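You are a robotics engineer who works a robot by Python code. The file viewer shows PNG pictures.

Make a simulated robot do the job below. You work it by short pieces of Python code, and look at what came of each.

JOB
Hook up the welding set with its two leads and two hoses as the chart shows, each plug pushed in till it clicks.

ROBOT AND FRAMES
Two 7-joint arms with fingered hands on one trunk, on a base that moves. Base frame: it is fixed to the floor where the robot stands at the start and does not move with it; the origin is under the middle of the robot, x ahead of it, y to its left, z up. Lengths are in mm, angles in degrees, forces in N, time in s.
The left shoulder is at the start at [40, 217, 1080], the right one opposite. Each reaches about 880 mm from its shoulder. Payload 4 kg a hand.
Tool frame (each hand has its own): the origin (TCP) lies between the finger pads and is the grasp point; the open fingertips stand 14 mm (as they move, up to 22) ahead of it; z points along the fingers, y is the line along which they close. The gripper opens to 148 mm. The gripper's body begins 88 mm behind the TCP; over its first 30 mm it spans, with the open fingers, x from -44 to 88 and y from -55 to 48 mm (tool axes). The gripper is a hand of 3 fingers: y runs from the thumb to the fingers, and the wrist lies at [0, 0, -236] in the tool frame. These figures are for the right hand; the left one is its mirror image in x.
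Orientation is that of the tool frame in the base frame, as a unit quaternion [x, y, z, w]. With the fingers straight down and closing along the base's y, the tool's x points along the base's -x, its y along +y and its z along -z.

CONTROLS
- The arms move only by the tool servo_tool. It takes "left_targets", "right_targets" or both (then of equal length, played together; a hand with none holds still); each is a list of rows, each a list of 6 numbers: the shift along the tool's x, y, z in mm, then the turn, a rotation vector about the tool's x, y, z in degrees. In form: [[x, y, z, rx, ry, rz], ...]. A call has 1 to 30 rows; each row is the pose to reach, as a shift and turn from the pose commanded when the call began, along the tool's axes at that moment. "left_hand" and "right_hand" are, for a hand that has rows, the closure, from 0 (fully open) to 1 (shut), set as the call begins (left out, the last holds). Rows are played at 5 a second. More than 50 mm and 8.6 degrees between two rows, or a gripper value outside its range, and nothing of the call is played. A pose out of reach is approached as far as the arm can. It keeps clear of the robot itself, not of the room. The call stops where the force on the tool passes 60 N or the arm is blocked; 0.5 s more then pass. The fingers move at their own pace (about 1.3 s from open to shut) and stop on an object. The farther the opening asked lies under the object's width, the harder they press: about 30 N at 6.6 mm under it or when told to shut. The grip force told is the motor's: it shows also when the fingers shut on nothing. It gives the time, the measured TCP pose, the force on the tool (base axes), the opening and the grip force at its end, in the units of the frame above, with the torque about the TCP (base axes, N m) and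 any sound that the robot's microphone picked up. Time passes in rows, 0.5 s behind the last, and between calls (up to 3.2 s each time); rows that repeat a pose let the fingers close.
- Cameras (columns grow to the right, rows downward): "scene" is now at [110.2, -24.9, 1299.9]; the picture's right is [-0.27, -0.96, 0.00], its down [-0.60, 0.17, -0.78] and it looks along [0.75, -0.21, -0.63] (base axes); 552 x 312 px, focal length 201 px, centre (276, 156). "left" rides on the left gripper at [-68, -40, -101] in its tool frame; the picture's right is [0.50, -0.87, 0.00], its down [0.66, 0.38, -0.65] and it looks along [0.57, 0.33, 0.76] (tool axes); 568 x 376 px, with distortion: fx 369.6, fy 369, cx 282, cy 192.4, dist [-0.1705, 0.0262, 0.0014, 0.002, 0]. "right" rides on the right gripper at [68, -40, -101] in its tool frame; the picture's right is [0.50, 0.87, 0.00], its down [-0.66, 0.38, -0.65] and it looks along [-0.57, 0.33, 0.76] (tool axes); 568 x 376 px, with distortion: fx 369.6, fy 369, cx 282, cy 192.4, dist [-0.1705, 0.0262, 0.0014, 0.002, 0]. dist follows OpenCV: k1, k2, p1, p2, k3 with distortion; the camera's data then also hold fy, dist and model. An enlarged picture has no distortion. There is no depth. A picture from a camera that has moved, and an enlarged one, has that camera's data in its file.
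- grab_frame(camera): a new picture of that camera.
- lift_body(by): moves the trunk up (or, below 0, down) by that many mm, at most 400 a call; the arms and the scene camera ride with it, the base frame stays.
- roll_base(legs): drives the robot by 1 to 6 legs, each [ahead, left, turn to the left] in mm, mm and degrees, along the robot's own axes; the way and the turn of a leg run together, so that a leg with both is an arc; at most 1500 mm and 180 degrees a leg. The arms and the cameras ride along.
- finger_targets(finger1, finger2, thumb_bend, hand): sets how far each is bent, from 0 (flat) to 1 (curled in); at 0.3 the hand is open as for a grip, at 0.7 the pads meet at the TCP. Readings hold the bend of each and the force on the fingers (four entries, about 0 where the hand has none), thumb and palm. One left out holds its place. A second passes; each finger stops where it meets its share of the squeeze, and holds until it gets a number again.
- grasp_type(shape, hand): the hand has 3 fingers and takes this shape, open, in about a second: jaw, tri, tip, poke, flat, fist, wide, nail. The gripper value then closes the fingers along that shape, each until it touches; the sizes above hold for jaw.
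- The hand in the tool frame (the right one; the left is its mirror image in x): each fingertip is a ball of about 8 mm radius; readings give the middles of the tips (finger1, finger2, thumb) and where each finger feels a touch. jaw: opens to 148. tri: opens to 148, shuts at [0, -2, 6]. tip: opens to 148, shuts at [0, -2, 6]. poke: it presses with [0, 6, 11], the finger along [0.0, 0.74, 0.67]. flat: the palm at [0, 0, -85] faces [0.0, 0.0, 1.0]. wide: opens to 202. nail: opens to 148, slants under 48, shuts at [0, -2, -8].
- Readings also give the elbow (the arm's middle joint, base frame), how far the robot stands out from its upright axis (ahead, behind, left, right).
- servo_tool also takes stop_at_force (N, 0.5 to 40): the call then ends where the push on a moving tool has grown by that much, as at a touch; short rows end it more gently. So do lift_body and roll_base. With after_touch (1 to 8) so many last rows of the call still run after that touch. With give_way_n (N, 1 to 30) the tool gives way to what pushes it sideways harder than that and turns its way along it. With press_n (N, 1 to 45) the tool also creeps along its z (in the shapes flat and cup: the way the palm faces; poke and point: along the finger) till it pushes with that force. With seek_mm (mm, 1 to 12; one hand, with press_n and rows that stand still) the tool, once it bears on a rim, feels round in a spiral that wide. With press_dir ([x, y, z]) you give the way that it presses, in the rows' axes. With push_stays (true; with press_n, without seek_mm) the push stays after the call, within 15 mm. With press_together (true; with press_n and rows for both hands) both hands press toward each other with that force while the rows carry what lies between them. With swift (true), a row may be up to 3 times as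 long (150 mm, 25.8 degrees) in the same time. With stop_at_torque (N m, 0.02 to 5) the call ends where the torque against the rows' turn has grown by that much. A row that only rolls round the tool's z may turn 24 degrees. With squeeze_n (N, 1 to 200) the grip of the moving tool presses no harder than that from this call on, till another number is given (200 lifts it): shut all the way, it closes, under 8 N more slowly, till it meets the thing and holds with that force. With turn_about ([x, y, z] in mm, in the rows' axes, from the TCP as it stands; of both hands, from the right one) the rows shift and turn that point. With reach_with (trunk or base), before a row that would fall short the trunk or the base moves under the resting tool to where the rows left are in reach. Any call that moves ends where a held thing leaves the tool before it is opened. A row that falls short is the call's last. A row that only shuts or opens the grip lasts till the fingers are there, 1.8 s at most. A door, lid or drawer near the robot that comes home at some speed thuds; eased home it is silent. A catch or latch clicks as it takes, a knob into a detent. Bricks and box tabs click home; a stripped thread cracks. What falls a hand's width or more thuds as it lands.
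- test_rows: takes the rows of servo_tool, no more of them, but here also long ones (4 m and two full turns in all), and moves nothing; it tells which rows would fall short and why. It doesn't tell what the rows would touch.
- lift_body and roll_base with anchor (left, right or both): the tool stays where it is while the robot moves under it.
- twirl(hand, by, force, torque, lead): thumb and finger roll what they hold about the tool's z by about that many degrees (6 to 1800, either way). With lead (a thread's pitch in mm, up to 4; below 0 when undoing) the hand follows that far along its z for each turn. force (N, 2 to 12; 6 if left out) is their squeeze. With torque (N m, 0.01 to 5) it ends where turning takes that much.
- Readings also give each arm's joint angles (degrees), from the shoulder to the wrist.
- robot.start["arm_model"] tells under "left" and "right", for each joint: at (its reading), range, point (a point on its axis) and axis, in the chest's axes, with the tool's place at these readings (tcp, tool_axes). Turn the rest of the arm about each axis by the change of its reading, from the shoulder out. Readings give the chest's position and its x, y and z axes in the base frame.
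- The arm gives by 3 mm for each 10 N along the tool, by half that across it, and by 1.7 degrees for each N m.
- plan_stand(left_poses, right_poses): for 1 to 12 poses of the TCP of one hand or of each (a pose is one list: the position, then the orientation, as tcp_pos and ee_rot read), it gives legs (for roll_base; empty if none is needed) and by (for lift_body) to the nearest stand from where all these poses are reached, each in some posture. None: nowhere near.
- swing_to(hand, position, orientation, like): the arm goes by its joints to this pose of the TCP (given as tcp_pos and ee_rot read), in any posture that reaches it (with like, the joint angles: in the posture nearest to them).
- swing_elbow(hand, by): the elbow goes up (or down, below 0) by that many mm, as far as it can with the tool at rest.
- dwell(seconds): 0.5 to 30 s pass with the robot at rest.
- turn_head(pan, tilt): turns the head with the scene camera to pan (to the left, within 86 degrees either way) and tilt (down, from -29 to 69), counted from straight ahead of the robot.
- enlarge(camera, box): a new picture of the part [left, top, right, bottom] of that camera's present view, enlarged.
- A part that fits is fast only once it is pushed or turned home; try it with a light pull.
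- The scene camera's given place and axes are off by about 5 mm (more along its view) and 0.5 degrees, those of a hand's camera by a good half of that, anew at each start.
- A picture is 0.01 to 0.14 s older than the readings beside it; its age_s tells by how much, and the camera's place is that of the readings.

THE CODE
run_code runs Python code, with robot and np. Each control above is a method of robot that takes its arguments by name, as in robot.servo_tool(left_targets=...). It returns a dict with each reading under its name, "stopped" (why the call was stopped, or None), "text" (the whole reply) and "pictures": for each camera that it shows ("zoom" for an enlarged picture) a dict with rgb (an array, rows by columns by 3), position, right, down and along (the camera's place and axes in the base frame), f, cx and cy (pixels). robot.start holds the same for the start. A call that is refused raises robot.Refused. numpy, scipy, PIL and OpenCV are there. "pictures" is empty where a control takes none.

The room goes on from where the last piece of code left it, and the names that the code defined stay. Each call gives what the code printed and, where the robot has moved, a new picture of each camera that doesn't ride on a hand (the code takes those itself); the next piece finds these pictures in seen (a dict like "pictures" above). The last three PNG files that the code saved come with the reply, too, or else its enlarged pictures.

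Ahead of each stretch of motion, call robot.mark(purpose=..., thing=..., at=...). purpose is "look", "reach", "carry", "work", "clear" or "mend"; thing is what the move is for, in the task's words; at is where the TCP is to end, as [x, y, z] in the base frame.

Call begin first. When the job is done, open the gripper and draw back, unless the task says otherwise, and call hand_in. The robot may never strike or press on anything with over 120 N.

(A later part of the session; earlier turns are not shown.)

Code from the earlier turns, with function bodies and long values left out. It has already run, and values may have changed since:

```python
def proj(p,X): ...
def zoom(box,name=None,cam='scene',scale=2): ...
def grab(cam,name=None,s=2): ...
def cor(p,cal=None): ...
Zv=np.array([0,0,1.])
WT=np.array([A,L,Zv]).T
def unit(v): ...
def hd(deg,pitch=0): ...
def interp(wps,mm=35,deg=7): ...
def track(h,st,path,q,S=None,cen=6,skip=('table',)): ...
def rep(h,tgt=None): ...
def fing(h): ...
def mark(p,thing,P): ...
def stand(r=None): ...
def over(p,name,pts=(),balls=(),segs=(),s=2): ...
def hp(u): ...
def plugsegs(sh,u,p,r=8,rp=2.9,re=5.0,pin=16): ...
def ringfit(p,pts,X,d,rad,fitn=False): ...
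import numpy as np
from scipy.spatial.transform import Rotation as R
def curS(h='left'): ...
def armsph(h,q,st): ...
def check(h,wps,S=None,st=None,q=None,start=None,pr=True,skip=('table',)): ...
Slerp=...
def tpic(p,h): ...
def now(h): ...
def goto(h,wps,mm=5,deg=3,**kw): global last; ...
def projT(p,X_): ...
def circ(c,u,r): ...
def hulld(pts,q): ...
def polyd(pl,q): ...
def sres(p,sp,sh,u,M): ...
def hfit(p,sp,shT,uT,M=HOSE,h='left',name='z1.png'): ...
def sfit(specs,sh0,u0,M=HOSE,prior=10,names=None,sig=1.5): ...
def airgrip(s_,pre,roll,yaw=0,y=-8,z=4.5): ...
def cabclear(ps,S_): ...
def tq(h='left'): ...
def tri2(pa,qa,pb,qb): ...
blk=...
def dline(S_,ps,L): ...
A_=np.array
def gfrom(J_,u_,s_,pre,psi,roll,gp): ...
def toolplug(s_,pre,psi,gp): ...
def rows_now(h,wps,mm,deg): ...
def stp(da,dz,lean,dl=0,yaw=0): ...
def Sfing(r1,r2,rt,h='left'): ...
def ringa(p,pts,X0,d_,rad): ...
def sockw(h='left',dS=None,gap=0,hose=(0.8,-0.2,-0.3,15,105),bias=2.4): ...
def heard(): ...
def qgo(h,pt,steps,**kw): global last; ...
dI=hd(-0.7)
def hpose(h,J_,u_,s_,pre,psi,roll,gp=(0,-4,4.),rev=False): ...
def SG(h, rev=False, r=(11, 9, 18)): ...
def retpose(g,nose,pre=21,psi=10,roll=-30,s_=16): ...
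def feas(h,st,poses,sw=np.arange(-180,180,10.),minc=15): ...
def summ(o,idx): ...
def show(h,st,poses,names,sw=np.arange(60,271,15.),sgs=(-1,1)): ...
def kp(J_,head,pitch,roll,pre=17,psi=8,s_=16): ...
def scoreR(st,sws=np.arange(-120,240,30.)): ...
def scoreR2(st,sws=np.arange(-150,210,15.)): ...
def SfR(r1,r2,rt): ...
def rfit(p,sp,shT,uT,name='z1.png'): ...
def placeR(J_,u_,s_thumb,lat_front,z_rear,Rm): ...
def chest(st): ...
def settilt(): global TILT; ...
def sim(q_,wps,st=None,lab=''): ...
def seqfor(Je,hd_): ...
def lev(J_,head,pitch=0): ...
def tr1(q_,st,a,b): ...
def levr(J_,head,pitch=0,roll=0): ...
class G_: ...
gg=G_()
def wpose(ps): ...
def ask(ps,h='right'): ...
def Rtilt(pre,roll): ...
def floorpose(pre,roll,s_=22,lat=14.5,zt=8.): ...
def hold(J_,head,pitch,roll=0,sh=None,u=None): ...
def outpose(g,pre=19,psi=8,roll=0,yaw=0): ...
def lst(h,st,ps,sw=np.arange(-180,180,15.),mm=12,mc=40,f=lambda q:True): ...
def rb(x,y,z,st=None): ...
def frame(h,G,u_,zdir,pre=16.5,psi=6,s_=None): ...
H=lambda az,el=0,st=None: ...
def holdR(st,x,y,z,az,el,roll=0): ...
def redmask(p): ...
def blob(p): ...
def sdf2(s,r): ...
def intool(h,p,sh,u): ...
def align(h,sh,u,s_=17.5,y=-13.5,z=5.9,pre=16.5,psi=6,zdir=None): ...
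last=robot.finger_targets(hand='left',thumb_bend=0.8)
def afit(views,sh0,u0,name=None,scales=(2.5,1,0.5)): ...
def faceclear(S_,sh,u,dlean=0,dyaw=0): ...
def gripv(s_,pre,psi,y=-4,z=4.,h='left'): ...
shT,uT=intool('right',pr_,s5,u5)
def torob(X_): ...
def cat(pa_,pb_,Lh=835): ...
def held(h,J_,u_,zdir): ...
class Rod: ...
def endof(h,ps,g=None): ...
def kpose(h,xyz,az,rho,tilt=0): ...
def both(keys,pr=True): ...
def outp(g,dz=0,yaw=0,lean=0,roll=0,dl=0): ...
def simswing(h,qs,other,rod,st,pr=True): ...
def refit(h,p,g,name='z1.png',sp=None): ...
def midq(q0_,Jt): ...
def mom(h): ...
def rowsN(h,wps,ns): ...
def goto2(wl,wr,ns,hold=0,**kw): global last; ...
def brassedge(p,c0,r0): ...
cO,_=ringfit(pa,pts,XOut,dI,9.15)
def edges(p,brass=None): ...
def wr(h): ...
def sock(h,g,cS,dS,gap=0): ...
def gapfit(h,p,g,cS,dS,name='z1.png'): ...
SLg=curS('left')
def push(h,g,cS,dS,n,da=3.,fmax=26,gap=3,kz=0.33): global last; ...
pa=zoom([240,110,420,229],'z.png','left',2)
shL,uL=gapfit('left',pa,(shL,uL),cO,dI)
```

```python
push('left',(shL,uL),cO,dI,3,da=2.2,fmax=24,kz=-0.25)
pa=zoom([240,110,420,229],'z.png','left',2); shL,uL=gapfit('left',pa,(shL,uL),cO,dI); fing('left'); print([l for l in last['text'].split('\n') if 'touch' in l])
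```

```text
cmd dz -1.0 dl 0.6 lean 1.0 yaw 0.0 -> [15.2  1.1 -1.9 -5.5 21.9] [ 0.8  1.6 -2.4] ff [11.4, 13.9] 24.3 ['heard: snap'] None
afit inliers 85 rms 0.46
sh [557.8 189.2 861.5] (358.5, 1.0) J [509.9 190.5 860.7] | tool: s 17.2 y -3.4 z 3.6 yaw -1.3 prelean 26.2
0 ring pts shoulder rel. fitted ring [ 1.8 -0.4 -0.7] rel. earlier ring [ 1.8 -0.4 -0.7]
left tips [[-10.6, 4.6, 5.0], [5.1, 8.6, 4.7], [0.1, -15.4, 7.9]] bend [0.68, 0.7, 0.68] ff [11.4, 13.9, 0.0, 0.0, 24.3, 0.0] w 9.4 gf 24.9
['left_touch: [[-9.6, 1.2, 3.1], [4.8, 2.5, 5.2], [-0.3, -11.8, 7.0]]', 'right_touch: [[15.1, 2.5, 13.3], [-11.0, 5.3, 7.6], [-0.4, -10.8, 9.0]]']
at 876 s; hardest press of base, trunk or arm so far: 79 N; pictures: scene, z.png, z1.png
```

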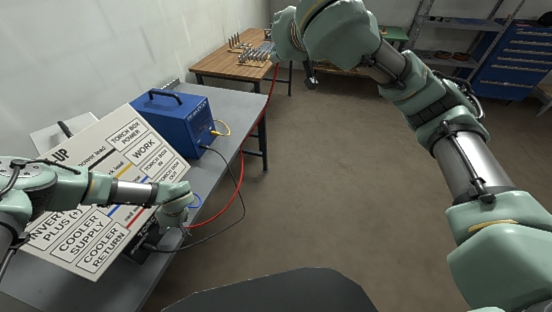

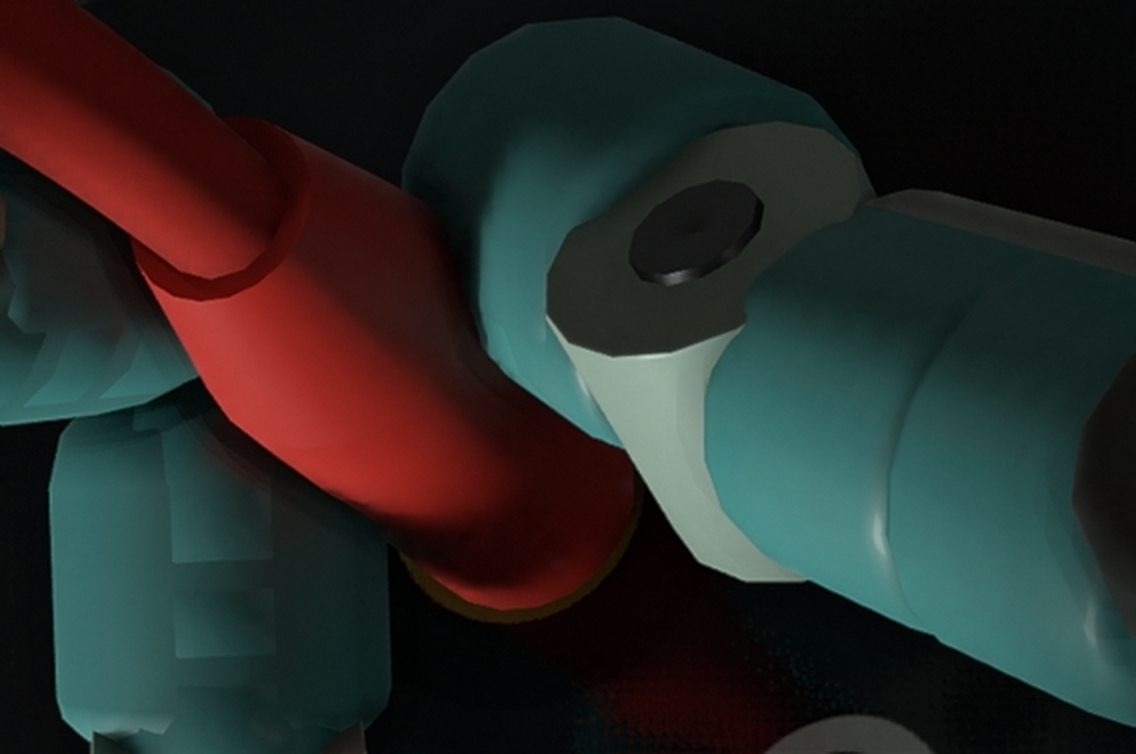

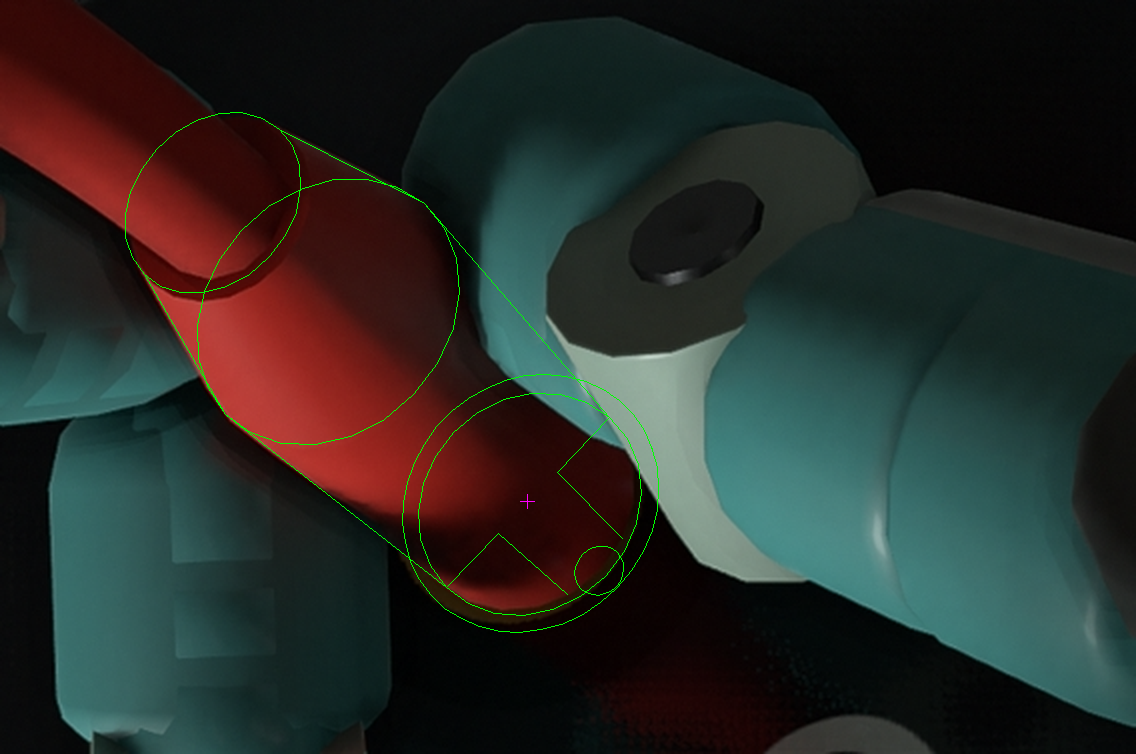

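```python
pt=shL
qgo('left',pt,[(-dI*4,0*Zv),(-dI*8,0*Zv),(-dI*10.5,0*Zv),(-dI*10.5,0*Zv),(-dI*10.5,0*Zv)]); print(sock('left',(shL,uL),cO,dI,0),heard())
f=sock('left',(shL,uL),cO,dI,0)[0]
if f[0]>-2.5:
    d_=float(np.clip((f[0]+3.2)*0.7,0.8,4)); s_=(-dI*d_+Zv*np.clip(0.4*f[2],-1,1),0*Zv); qgo('left',pt,[s_]*4); print(d_,sock('left',(shL,uL),cO,dI,0),heard())
fing('left'); fing('right')
pa=zoom([240,110,420,229],'z.png','left',2); pr_=zoom([198,60,368,250],'z2.png','right',2)
```

```text
(array([-0. , -1. , -1.5, 23.9, 20. ]), array([ 0.8,  2.4, -0.3])) []
2.2399999999999998 (array([ -5.7,  -0.5,  -0.2,  15.4, -18.2]), array([-1.4,  1.4, -1.2])) []
left tips [[-10.1, 4.7, 4.5], [6.4, 7.8, 5.6], [0.1, -15.4, 7.9]] bend [0.69, 0.69, 0.68] ff [10.8, 12.7, 0.0, 0.0, 21.9, 0.0] w 8.9 gf 22.5
right tips [[14.3, 8.1, 6.5], [-11.1, 10.1, 6.5], [0.3, -14.9, 8.8]] bend [0.64, 0.66, 0.68] ff [7.5, 11.0, 0.0, 0.0, 19.1, 0.1] w 12.9 gf 18.8
at 878 s; hardest press of base, trunk or arm so far: 79 N; pictures: scene, z.png, z2.png
```

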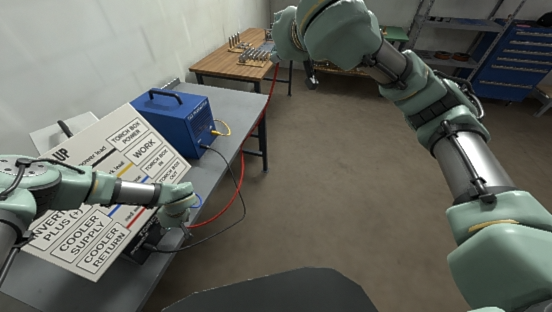

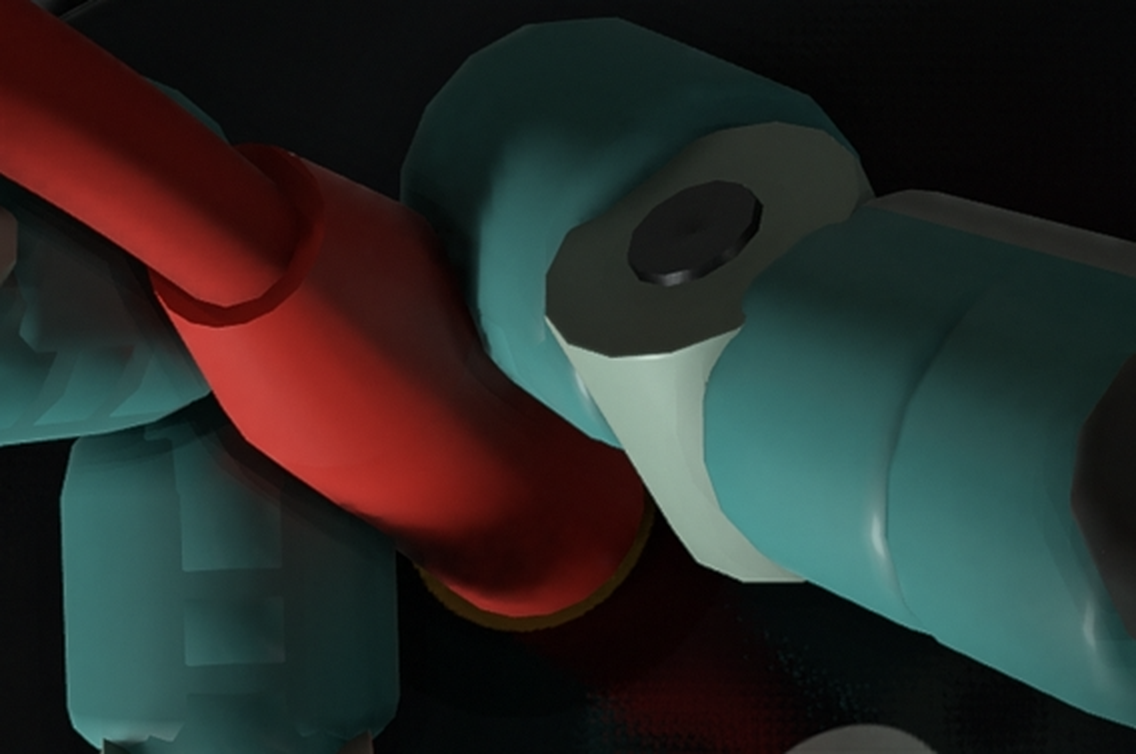

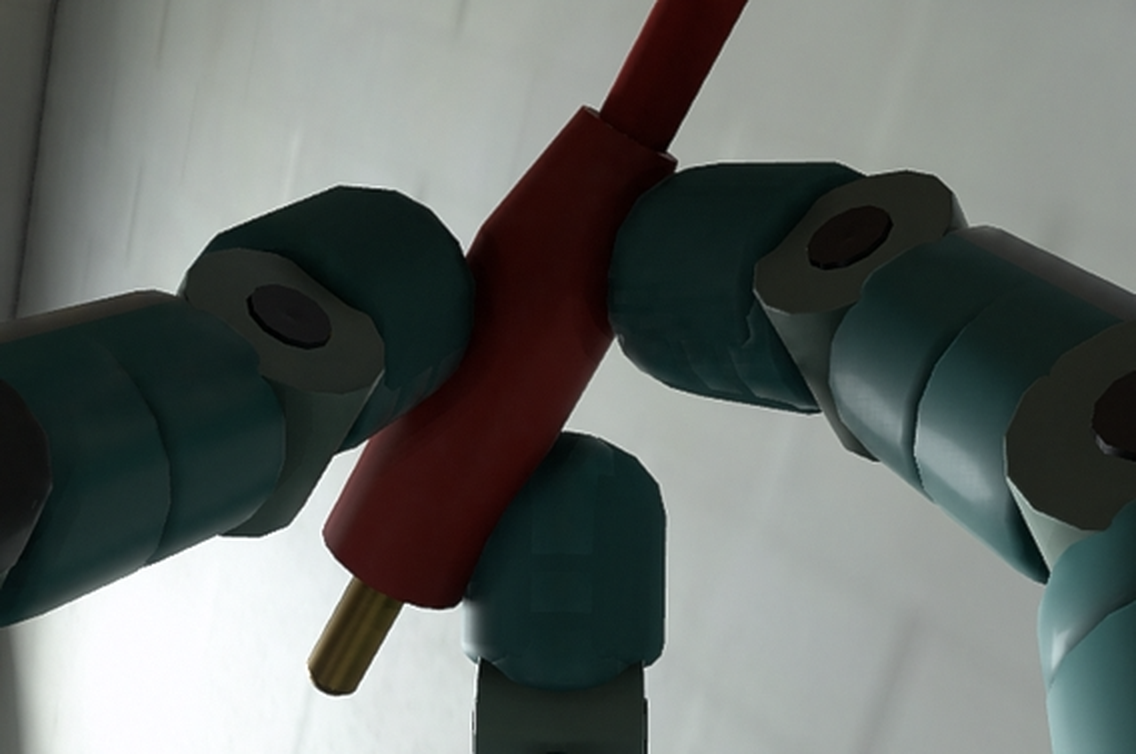

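```python
qgo('left',shL,[(dI*2.0,0*Zv)]*2)
mark('clear','red hose plug in TORCH BOX OUT',now('left')[0]-30*dI)
last=robot.finger_targets(hand='left',finger1=0.66,finger2=0.68,thumb_bend=0.54); rep('left'); fing('left')
pa=zoom([240,110,420,229],'z.png','left',2); pl_=grab('left','l.png',2); ps_=grab('scene','s.png',2)
print(now('left')[0],now('right')[0],last['right_joint angles'])
```

```text
left stop None t 880.2 P [521.1 188.7 863.6] F [ 1.6 -0.5  1.1] T [0. 0. 0.] q [  84.   25. -133.   92. -144.   80. -146.] sw 125 elbow [ 525.  352. 1273.] 
  >> left_mean force: [0.9, -1.36, -0.08]
  >> left_touch: [-, [5.6, 3.2, 7.1], -]
  >> right_mean force: [-0.12, -0.07, -0.59]
  >> right_touch: [[15.1, 2.9, 13.6], [-10.4, 5.5, 7.5], [-0.1, -10.1, 9.2]]
  >> hardest press of base, trunk or arm so far: 79 N
  >> stops so far: 2
left tips [[-14.3, 6.6, 4.8], [5.2, 9.1, 6.4], [0.0, -42.1, 6.1]] bend [0.66, 0.69, 0.52] ff [0.1, 2.3, 0.0, 0.1, 0.0, 0.0] w 36.7 gf 1.2
[521.5 186.3 864.9] [ 209.   -97.6 1391.5] [86.7, 31.4, -54.7, 119.1, 76.2, -122.5, 27.4]
at 880 s; hardest press of base, trunk or arm so far: 79 N; pictures: scene, z.png, l.png, s.png
```

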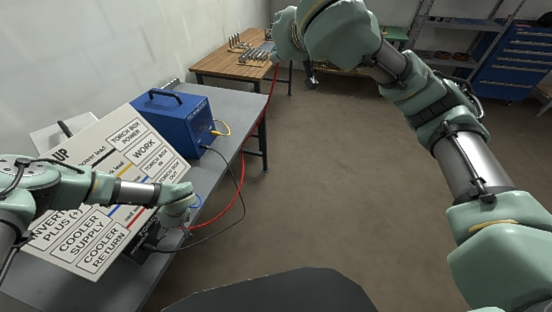

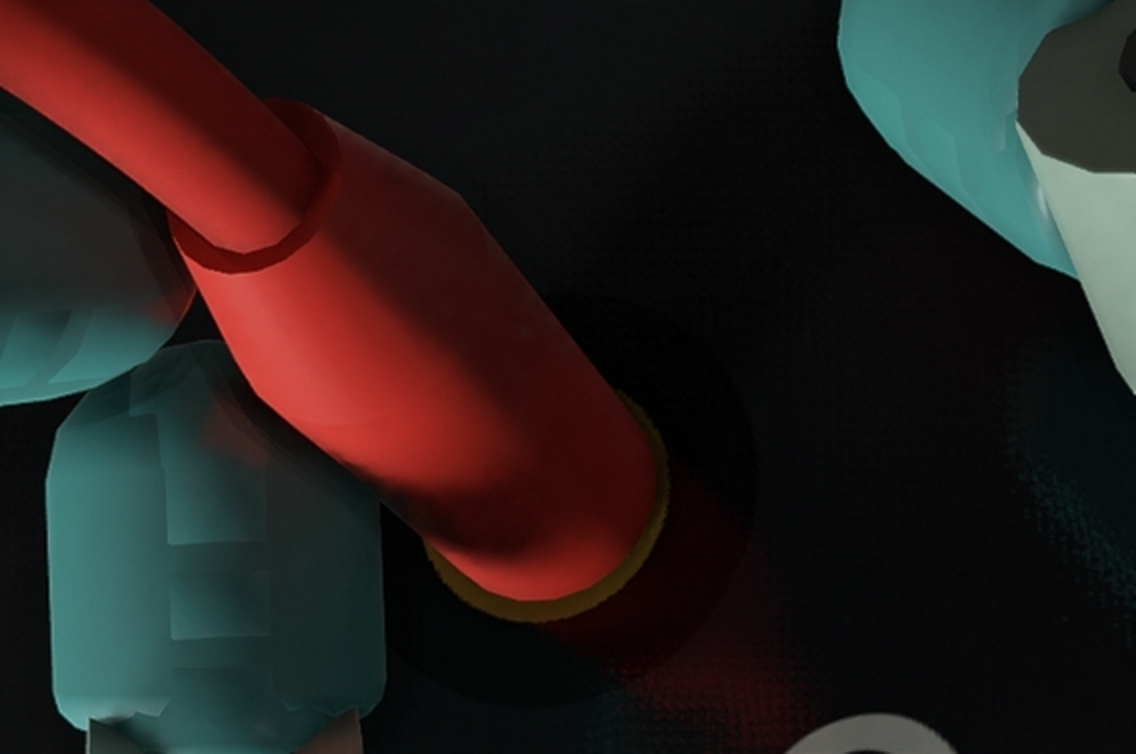

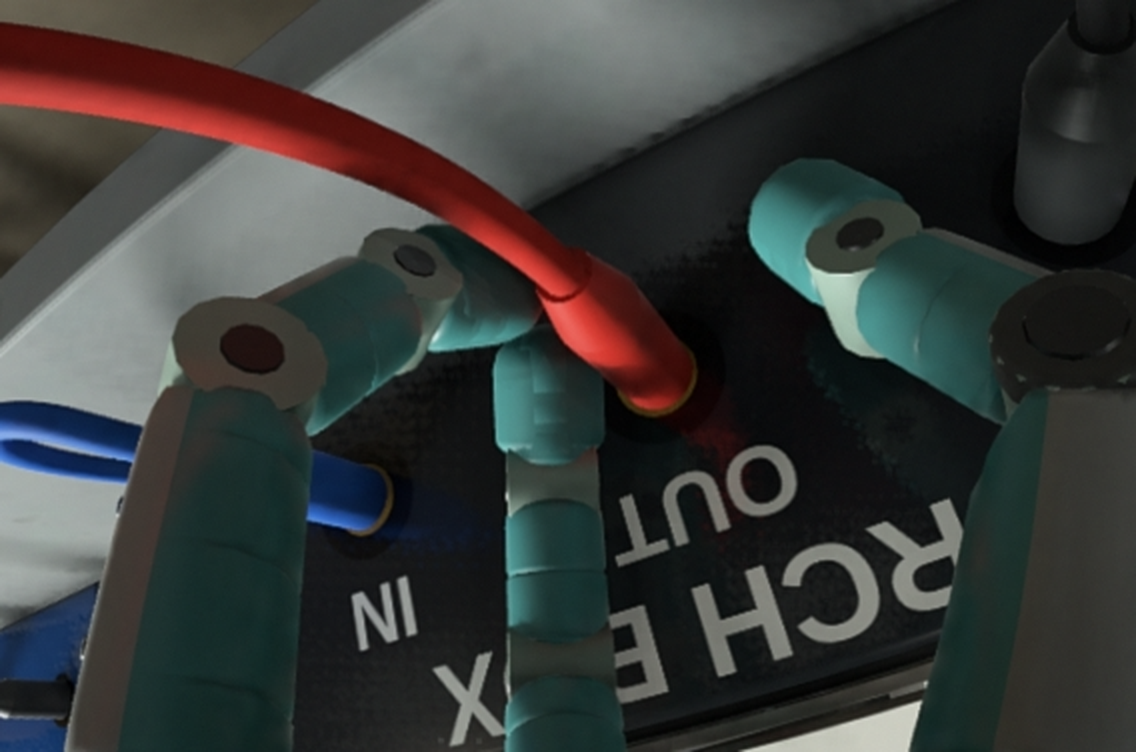

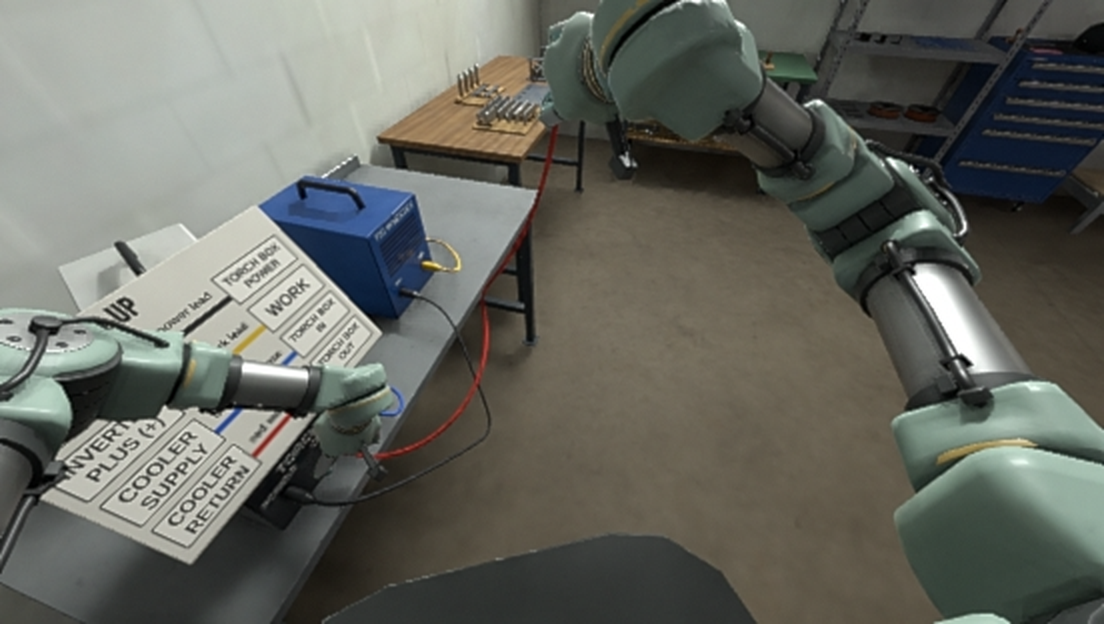

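```python
settilt(); P0,R0=now('left'); SL=curS('left'); C0=A_([481,187.5,863.])
w=[(P0+6*R0[:,1]-12*dI,R0),(C0-R0@A_([0,-14,2.]),R0),(C0-R0@A_([0,-12,-22.]),R0)]
o=check('left',w,S=SL,skip=()); print([dline(SL,x,blk) for x in w])
mark('reach','red hose (to hold it up)',w[-1][0])
if o['ok']: goto('left',w,mm=7,deg=3,stop_at_force=5)
pl_=grab('left','l.png',2); pb=zoom([150,200,230,245],'z2.png','scene',2)
```

```text
check {'err': 0.3, 'arm': (129.1, 'board', 17, 0), 'hand': (23.7, 'torch', 9, 0), 'marg': 15} [  80.   20. -132.   87. -143.   80. -145.] sw 124
[(np.float64(41.4), 16), (np.float64(35.3), 16), (np.float64(26.6), 17)]
left stop None t 883.7 P [490.9 180.4 842.2] F [ 0.1  0.1 -0.9] T [ 0.  0. -0.] q [  81.   20. -132.   89. -144.   80. -144.] sw 124 elbow [ 503.  331. 1254.] 
  >> right_touch: [[14.7, 2.6, 12.4], [-11.6, 5.5, 7.8], [0.5, -11.5, 9.2]]
  >> left joints allow a turn about the tool's z of: [30.0, -330.0]
  >> hardest press of base, trunk or arm so far: 79 N
  >> stops so far: 2
left tips [[-14.0, 6.5, 6.1], [9.4, 6.2, 6.0], [0.0, -37.5, 6.5]] bend [0.66, 0.68, 0.54] ff [0.0, 0.0, 0.1, 0.1, 0.1, 0.0] w 32.5 gf 0.1
at 884 s; hardest press of base, trunk or arm so far: 79 N; pictures: scene, l.png, z2.png
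```

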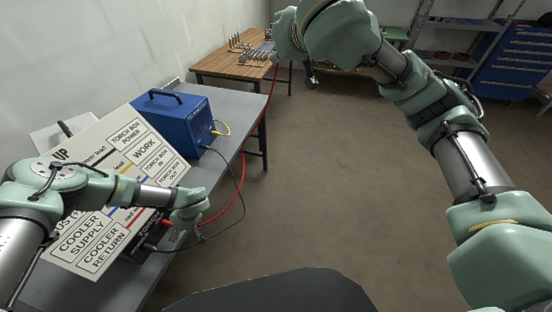

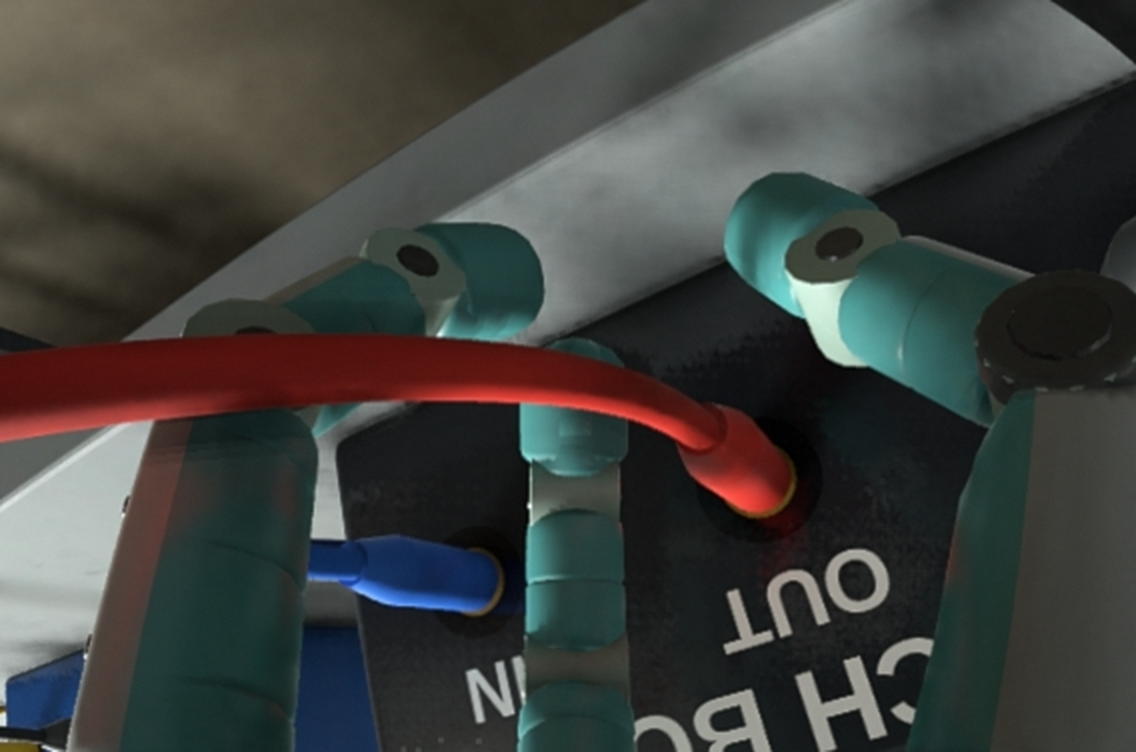

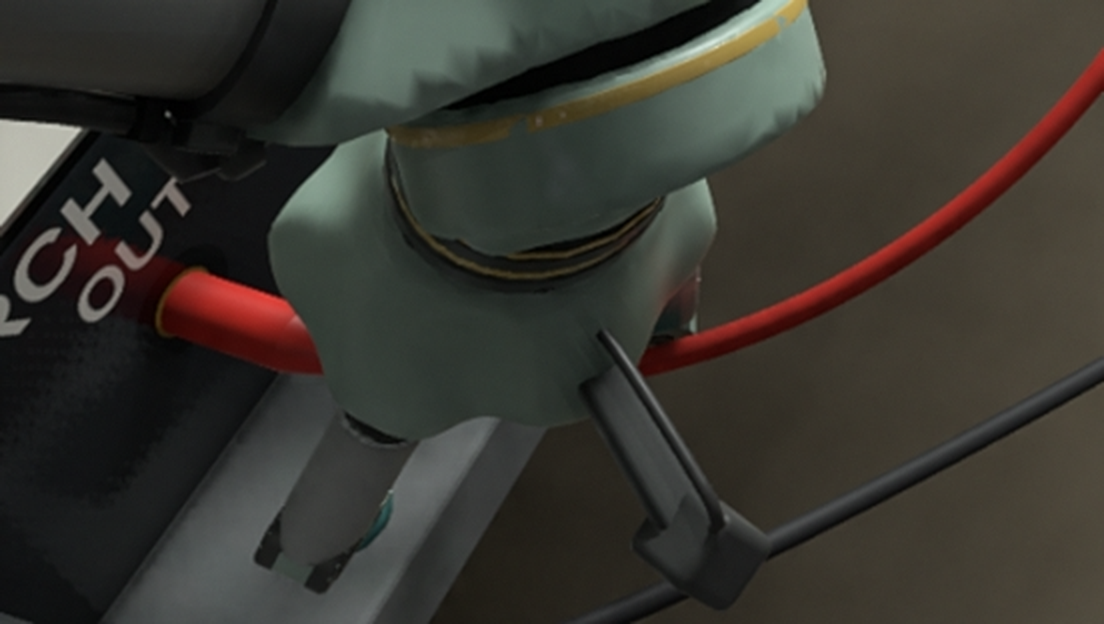

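```python
last=robot.finger_targets(hand='left',finger1=0.71,finger2=0.71,thumb_bend=0.73); rep('left'); fing('left')
pl_=grab('left','l.png',2); pr_=zoom([198,60,368,250],'z2.png','right',2)
shT,uT=refit('right',pr_,(shT,uT),'z1.png'); gg.sh,gg.u=shT,uT
```

```text
left stop None t 884.7 P [491.2 180.7 841.9] F [-0.2  0.8  0.1] T [ 0. -0.  0.] q [  81.   20. -132.   89. -144.   80. -144.] sw 124 elbow [ 501.  333. 1255.] 
  >> left_mean force: [0.33, 0.11, 0.02]
  >> right_mean force: [0.2, -0.24, -0.76]
  >> right_touch: [[14.9, 2.3, 13.3], [-11.2, 4.7, 8.2], [0.4, -11.4, 9.4]]
  >> hardest press of base, trunk or arm so far: 79 N
  >> stops so far: 2
left tips [[-7.4, 4.4, 6.0], [7.0, 4.1, 6.7], [0.0, -7.8, 5.6]] bend [0.7, 0.7, 0.69] ff [0.1, 0.0, 0.0, 0.0, 0.1, 0.1] w 0.0 gf 0.0
afit inliers 71 rms 0.41
sh [ 208.5 -114.3 1412. ] (220.0, 75.2) J [ 217.9 -106.4 1365.6] | tool: s 21.3 y -2.4 z 14.7 yaw 1.0 prelean -17.6
at 885 s; hardest press of base, trunk or arm so far: 79 N; pictures: scene, l.png, z2.png, z1.png
```

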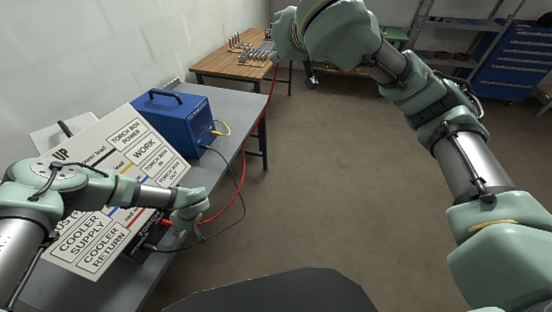

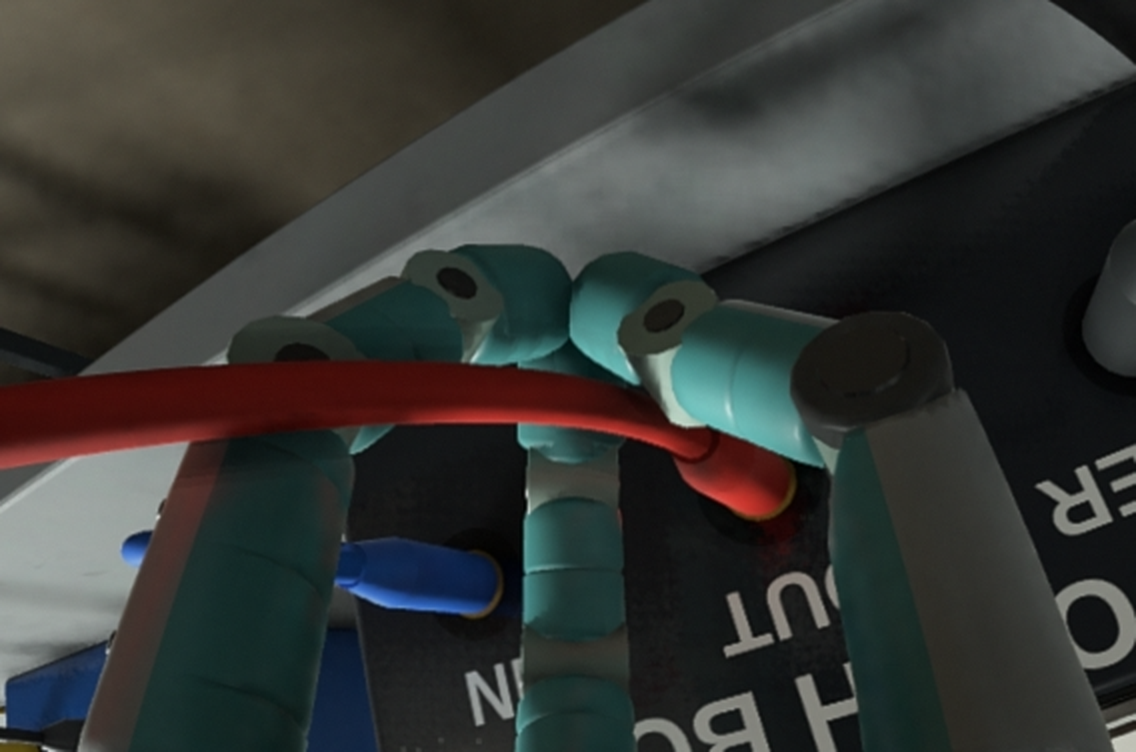

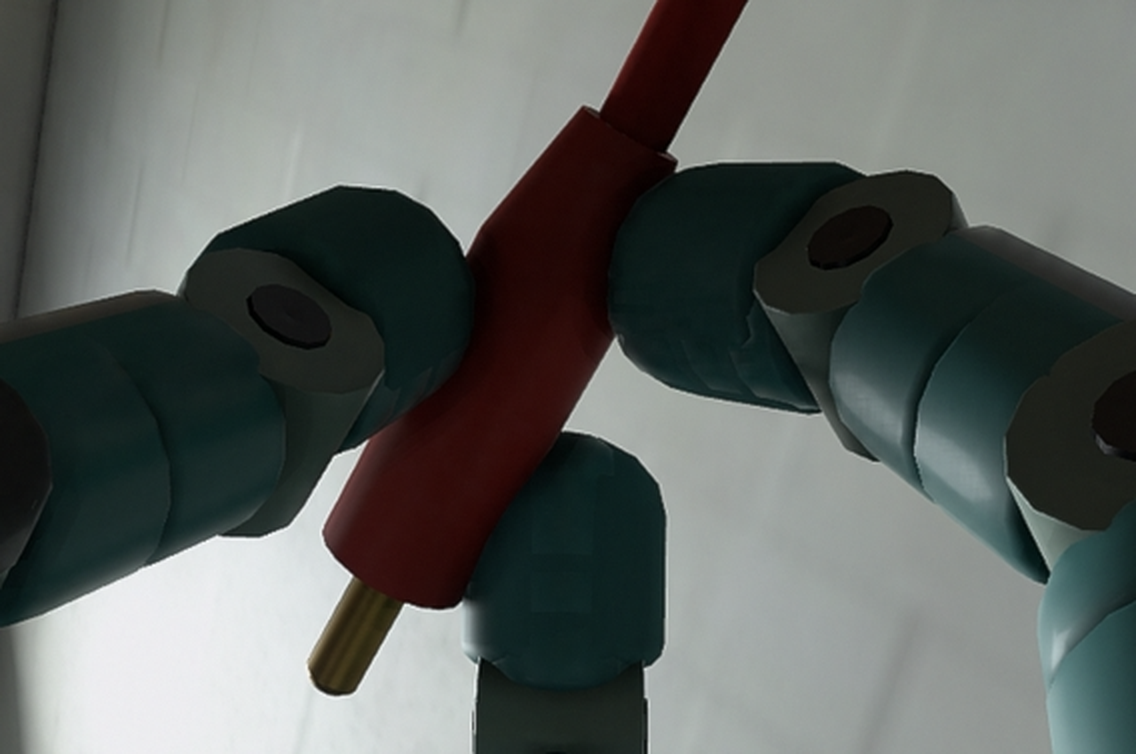

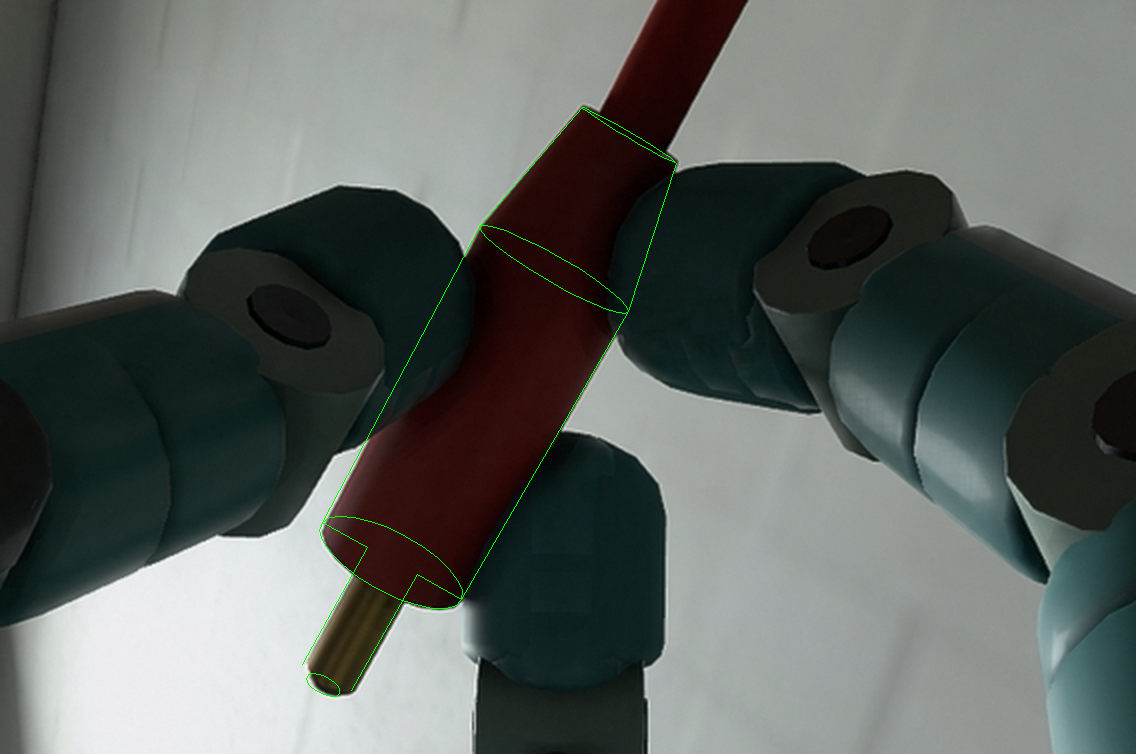

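```python
settilt(); S1=stand(); S2=S1; SLr=curS('left'); SRg=curS('right')
JO=A_([507.5,190,862.]); EA=(JO,dI,-Zv)
RP=A_([0,-4,-12.])
def ringpose(C_,head,lean):
    Rm=hpose('left',np.zeros(3),hd(head),0,lean,0,0)[1]; return A_(C_,float)-Rm@RP,Rm
def ringobs(C_):
    def f(Xs):
        A0,B0=Xs[:-1],Xs[1:]; D=B0-A0; t=np.clip(((C_-A0)*D).sum(1)/(D*D).sum(1),0,1); Q=A0+t[:,None]*D; d_=np.linalg.norm(Q-C_,axis=1); i=d_.argmin(); G=np.zeros_like(Xs); e=max(d_[i]-5,0); n=(Q[i]-C_)/(d_[i]+1e-9)
        G[i]+=0.2*e*n*(1-t[i]); G[i+1]+=0.2*e*n*t[i]; return 0.1*e*e,G
    return f
def mid(a,b,t): return (a[0]+(b[0]-a[0])*t,Slerp([0,1],R.from_matrix([a[1],b[1]]))(t).as_matrix())
def both2(keys,Lh=820):
    psL,psR=now('left'),now('right'); ql=np.array(last['left_joint angles']); qr=np.array(last['right_joint angles']); rod=Rod(Lh=Lh); rod.T=np.array([unit(hd(200,90*i/27)) for i in range(28)]); rod.solve(*EA,*endof('right',psR))
    print(rod.X[::3].round(0).astype(int).tolist())
    for wl,wr_ in keys:
        ol=track('left',S1,interp([psL,wl],12,4),ql,S=SLr,skip=(),cen=0); orr=track('right',S1,interp([psR,wr_],12,4),qr,S=SRg,skip=(),cen=0); ql,qr=ol['q'][-1],orr['q'][-1]
        for t in (.25,.5,.75,1):
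            m_=mid(psL,wl,t); rod.obs=ringobs(m_[0]+m_[1]@RP); rod.solve(*EA,*endof('right',mid(psR,wr_,t)))
        psL,psR=wl,wr_; a1,_=armsph('left',ql,S1); a2,_=armsph('right',qr,S1)
        c1=np.vstack([a1,np.c_[wl[0]+SLr[:,:3]@wl[1].T,SLr[:,3]]]); c2=np.vstack([a2,np.c_[wr_[0]+SRg[:,:3]@wr_[1].T,SRg[:,3]]])
        daa=(np.linalg.norm(c1[3:,None,:3]-c2[None,3:,:3],axis=2)-c1[3:,None,3]-c2[None,3:,3]).min(); i=np.linalg.norm(rod.X-(wl[0]+wl[1]@RP),axis=1).argmin()
        print('L',ql.round(0).astype(int).tolist(),'m%d e%.0f c%d'%(ol['marg'],ol['err'],min(ol['arm'][0],ol['hand'][0])),'blk',dline(SLr,wl,blk)[0],'R',qr.round(0).astype(int).tolist(),'m%d e%.0f'%(orr['marg'],orr['err']),'| arms %d'%daa,'s %d'%(i*rod.l),'dir',hp(rod.T[min(i,27)]),'MR',(wr_[1].T@rod.Mb).round(0),'F %.1f tw %d'%(np.linalg.norm(rod.F),np.degrees(rod.th)))
    print(rod.X[::3].round(0).astype(int).tolist()); return rod,ql,qr
def rpose(J_,nh,npitch,zh,zp): return held('right',A_(J_,float),hd(nh,npitch),hd(zh,zp))
print(hp(now('right')[1][:,2]))
K=[(ringpose((425,170,880),15,15),rpose((205,-110,1330),225,70,-64,-20)),
   (ringpose((370,135,960),30,0),rpose((170,-115,1270),235,52,-75,-35)),
   (ringpose((350,120,1060),40,-5),rpose((130,-110,1170),240,25,-100,-60)),
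   (ringpose((345,120,1140),40,0),rpose((120,-90,1020),240,-10,-120,-90)),
   (ringpose((345,120,1150),40,0),rpose((150,-40,880),240,-40,60,-50))]
rod,ql,qr=both2(K)
```

```text
(301.2, -20.6)
[[508, 190, 862], [420, 181, 859], [338, 152, 863], [268, 105, 887], [222, 50, 936], [201, -2, 1004], [201, -41, 1082], [212, -69, 1165], [222, -87, 1250], [222, -102, 1337]]
L [80, 21, -121, 89, -131, 81, -140] m17 e0 c31 blk 50.8 R [84, 32, -56, 119, 78, -125, 36] m25 e0 | arms 298 s 87 dir (197.6, 1.6) MR [ 17.  -1. -54.] F 0.3 tw -9
L [84, 25, -108, 94, -121, 82, -131] m27 e0 c84 blk 142.2 R [87, 35, -59, 110, 98, -132, 55] m26 e0 | arms 238 s 175 dir (203.6, 15.1) MR [  33.  -42. -100.] F 0.9 tw -18
L [91, 27, -101, 99, -116, 89, -123] m39 e0 c137 blk 239.0 R [86, 35, -65, 85, 123, -132, 58] m32 e0 | arms 204 s 468 dir (264.3, 19.8) MR [-22.   2.  69.] F 0.6 tw 62
L [102, 24, -101, 97, -111, 99, -127] m45 e0 c163 blk 310.0 R [70, 27, -56, 44, 133, -129, 29] m31 e0 | arms 235 s 497 dir (237.7, -8.8) MR [-18.  52.  54.] F 0.6 tw 51
L [103, 24, -101, 97, -110, 100, -128] m44 e0 c215 blk 319.0 R [56, 13, -11, 14, 102, -126, 1] m9 e46 | arms 247 s 439 dir (237.4, -8.2) MR [-12.  71.  34.] F 0.6 tw 16
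[[508, 190, 862], [427, 207, 888], [382, 233, 958], [369, 233, 1044], [362, 190, 1119], [334, 115, 1149], [284, 52, 1118], [236, 22, 1052], [197, 6, 975], [161, -24, 901]]
at 885 s; hardest press of base, trunk or arm so far: 79 N; pictures: none, as the robot has not moved
```

```python
K=[(ringpose((425,170,880),15,15),rpose((205,-110,1340),225,72,-62,-20)),
   (ringpose((370,135,960),30,0),rpose((165,-115,1290),228,58,-62,-25)),
   (ringpose((350,120,1060),40,-5),rpose((125,-105,1200),228,35,-62,-35)),
   (ringpose((345,120,1140),40,0),rpose((115,-70,1060),225,0,-55,-40)),
   (ringpose((345,120,1150),40,0),rpose((155,-15,905),222,-35,-40,-35))]
rod,ql,qr=both2(K)
RC=frame('right',A_([240,30,775.]),-Zv+1e-4*hd(0),hd(-15)); lst('right',S1,RC,sw=np.arange(0,181,15.),mm=10,mc=10)
```

```text
[[508, 190, 862], [420, 181, 859], [338, 152, 863], [268, 105, 887], [222, 50, 936], [201, -2, 1004], [201, -41, 1082], [212, -69, 1165], [222, -87, 1250], [222, -102, 1337]]
L [80, 21, -121, 89, -131, 81, -140] m17 e0 c31 blk 50.8 R [84, 33, -55, 119, 77, -123, 31] m25 e0 | arms 304 s 87 dir (198.0, 2.6) MR [ 16.   2. -49.] F 0.3 tw -5
L [84, 25, -108, 94, -121, 82, -131] m27 e0 c84 blk 142.2 R [78, 41, -51, 122, 81, -118, 38] m22 e0 | arms 249 s 175 dir (210.0, 16.4) MR [ 30. -34. -93.] F 0.9 tw -7
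L [91, 27, -101, 99, -116, 89, -123] m39 e0 c137 blk 239.0 R [65, 49, -45, 121, 85, -105, 45] m22 e0 | arms 208 s 468 dir (264.1, 25.3) MR [-17. -19.  55.] F 0.5 tw 87
L [102, 24, -101, 97, -111, 99, -127] m45 e0 c163 blk 310.0 R [31, 55, -31, 115, 81, -63, 31] m22 e0 | arms 228 s 497 dir (245.6, -2.6) MR [-21.   3.  66.] F 0.6 tw 114
L [103, 24, -101, 97, -110, 100, -128] m44 e0 c215 blk 319.0 R [5, 32, -20, 87, 117, -38, -28] m30 e0 | arms 303 s 468 dir (241.1, -14.8) MR [-24.  11.  73.] F 0.6 tw 109
[[508, 190, 862], [427, 211, 884], [379, 247, 947], [366, 259, 1032], [365, 226, 1112], [350, 151, 1151], [310, 78, 1130], [263, 39, 1068], [219, 22, 993], [172, -2, 924]]
     0 [8, 0, 1, 61, 102, -53, -7] m 23 c 426 table
     0 [8, 0, 1, 61, -106, 53, 146] m 23 c 426 table
     15 [8, 7, -12, 61, 112, -43, -11] m 29 c 426 table
     15 [8, 7, -12, 61, -90, 43, 147] m 24 c 426 table
     30 [10, 13, -26, 61, 127, -33, -18] m 35 c 426 table
     30 [10, 13, -26, 61, -70, 33, 145] m 27 c 426 table
     45 [14, 18, -41, 61, 148, -25, -33] m 15 c 426 table
     45 [14, 18, -41, 61, -44, 25, 134] m 38 c 426 table
     60 [19, 23, -56, 61, -10, 22, 112] m 45 c 426 table
     75 [26, 26, -72, 61, -143, -24, -81] m 21 c 426 table
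     75 [26, 26, -72, 61, 25, 24, 87] m 48 c 426 table
     90 [33, 27, -89, 61, -115, -31, -94] m 49 c 426 table
     90 [33, 27, -89, 61, 49, 31, 70] m 49 c 426 table
     105 [40, 26, -106, 61, -94, -40, -98] m 41 c 426 table
     105 [40, 26, -106, 61, 65, 40, 61] m 41 c 426 table
     120 [47, 23, -122, 61, -78, -50, -97] m 25 c 426 table
     120 [47, 23, -122, 61, 76, 50, 56] m 25 c 426 table
at 885 s; hardest press of base, trunk or arm so far: 79 N; pictures: none, as the robot has not moved
```

```python
K[1]=(ringpose((365,135,950),30,0),rpose((175,-115,1320),228,62,-62,-25)); K[2]=(ringpose((345,115,1060),40,-5),rpose((130,-105,1225),228,40,-62,-35))
mark('carry','red hose (drape it over the left hand)',K[-1][1][0])
a_=rowsN('left',[k[0] for k in K[:3]],[6,7,8]); b_=rowsN('right',[k[1] for k in K[:3]],[6,7,8]); print(robot.test_rows(left_targets=a_,right_targets=b_)['text'][:200])
goto2([k[0] for k in K[:3]],[k[1] for k in K[:3]],[6,7,8]); print(heard())
ps_=grab('scene','s.png',2); pl_=grab('left','l.png',2); pr_=zoom([198,60,368,250],'z2.png','right',2)
```

```text
every row is in reach
left fingertips at the last pose, as now bent (base frame): [[360.0, -13.0, 1043.0], [373.0, -8.0, 1041.0], [363.0, 0.0, 1043.0]]
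right fingertips at the last pose, as now bent (
left stop None t 890.2 P [ 354.   118.4 1040.9] F [ 10.7   5.5 -13.7] T [-0.1  0.1 -0. ] q [  91.   27. -102.  100. -116.   88. -122.] sw 99 elbow [ 532.  355. 1334.] 
  >> right_touch: [[15.3, 2.6, 14.3], [-12.0, 5.1, 7.5], [0.3, -10.6, 8.3]]
  >> left joints allow a turn about the tool's z of: [50.0, -320.0]
  >> right joints allow a turn about the tool's z of: [120.0, -220.0]
  >> hardest press of base, trunk or arm so far: 79 N
  >> stops so far: 2
left tips [[-1.4, 7.9, 5.8], [13.3, 9.2, 9.0], [-0.1, -8.0, 5.8]] bend [0.71, 0.65, 0.7] ff [0.1, 0.0, 0.1, 0.0, 0.0, 0.1] w 1.0 gf 0.1
right tips [[14.3, 8.1, 6.5], [-11.1, 10.1, 6.5], [0.3, -14.9, 8.8]] bend [0.64, 0.66, 0.68] ff [7.8, 10.6, 0.0, 0.1, 19.1, 0.0] w 12.9 gf 19.1
[]
at 890 s; hardest press of base, trunk or arm so far: 79 N; pictures: scene, s.png, l.png, z2.png
```

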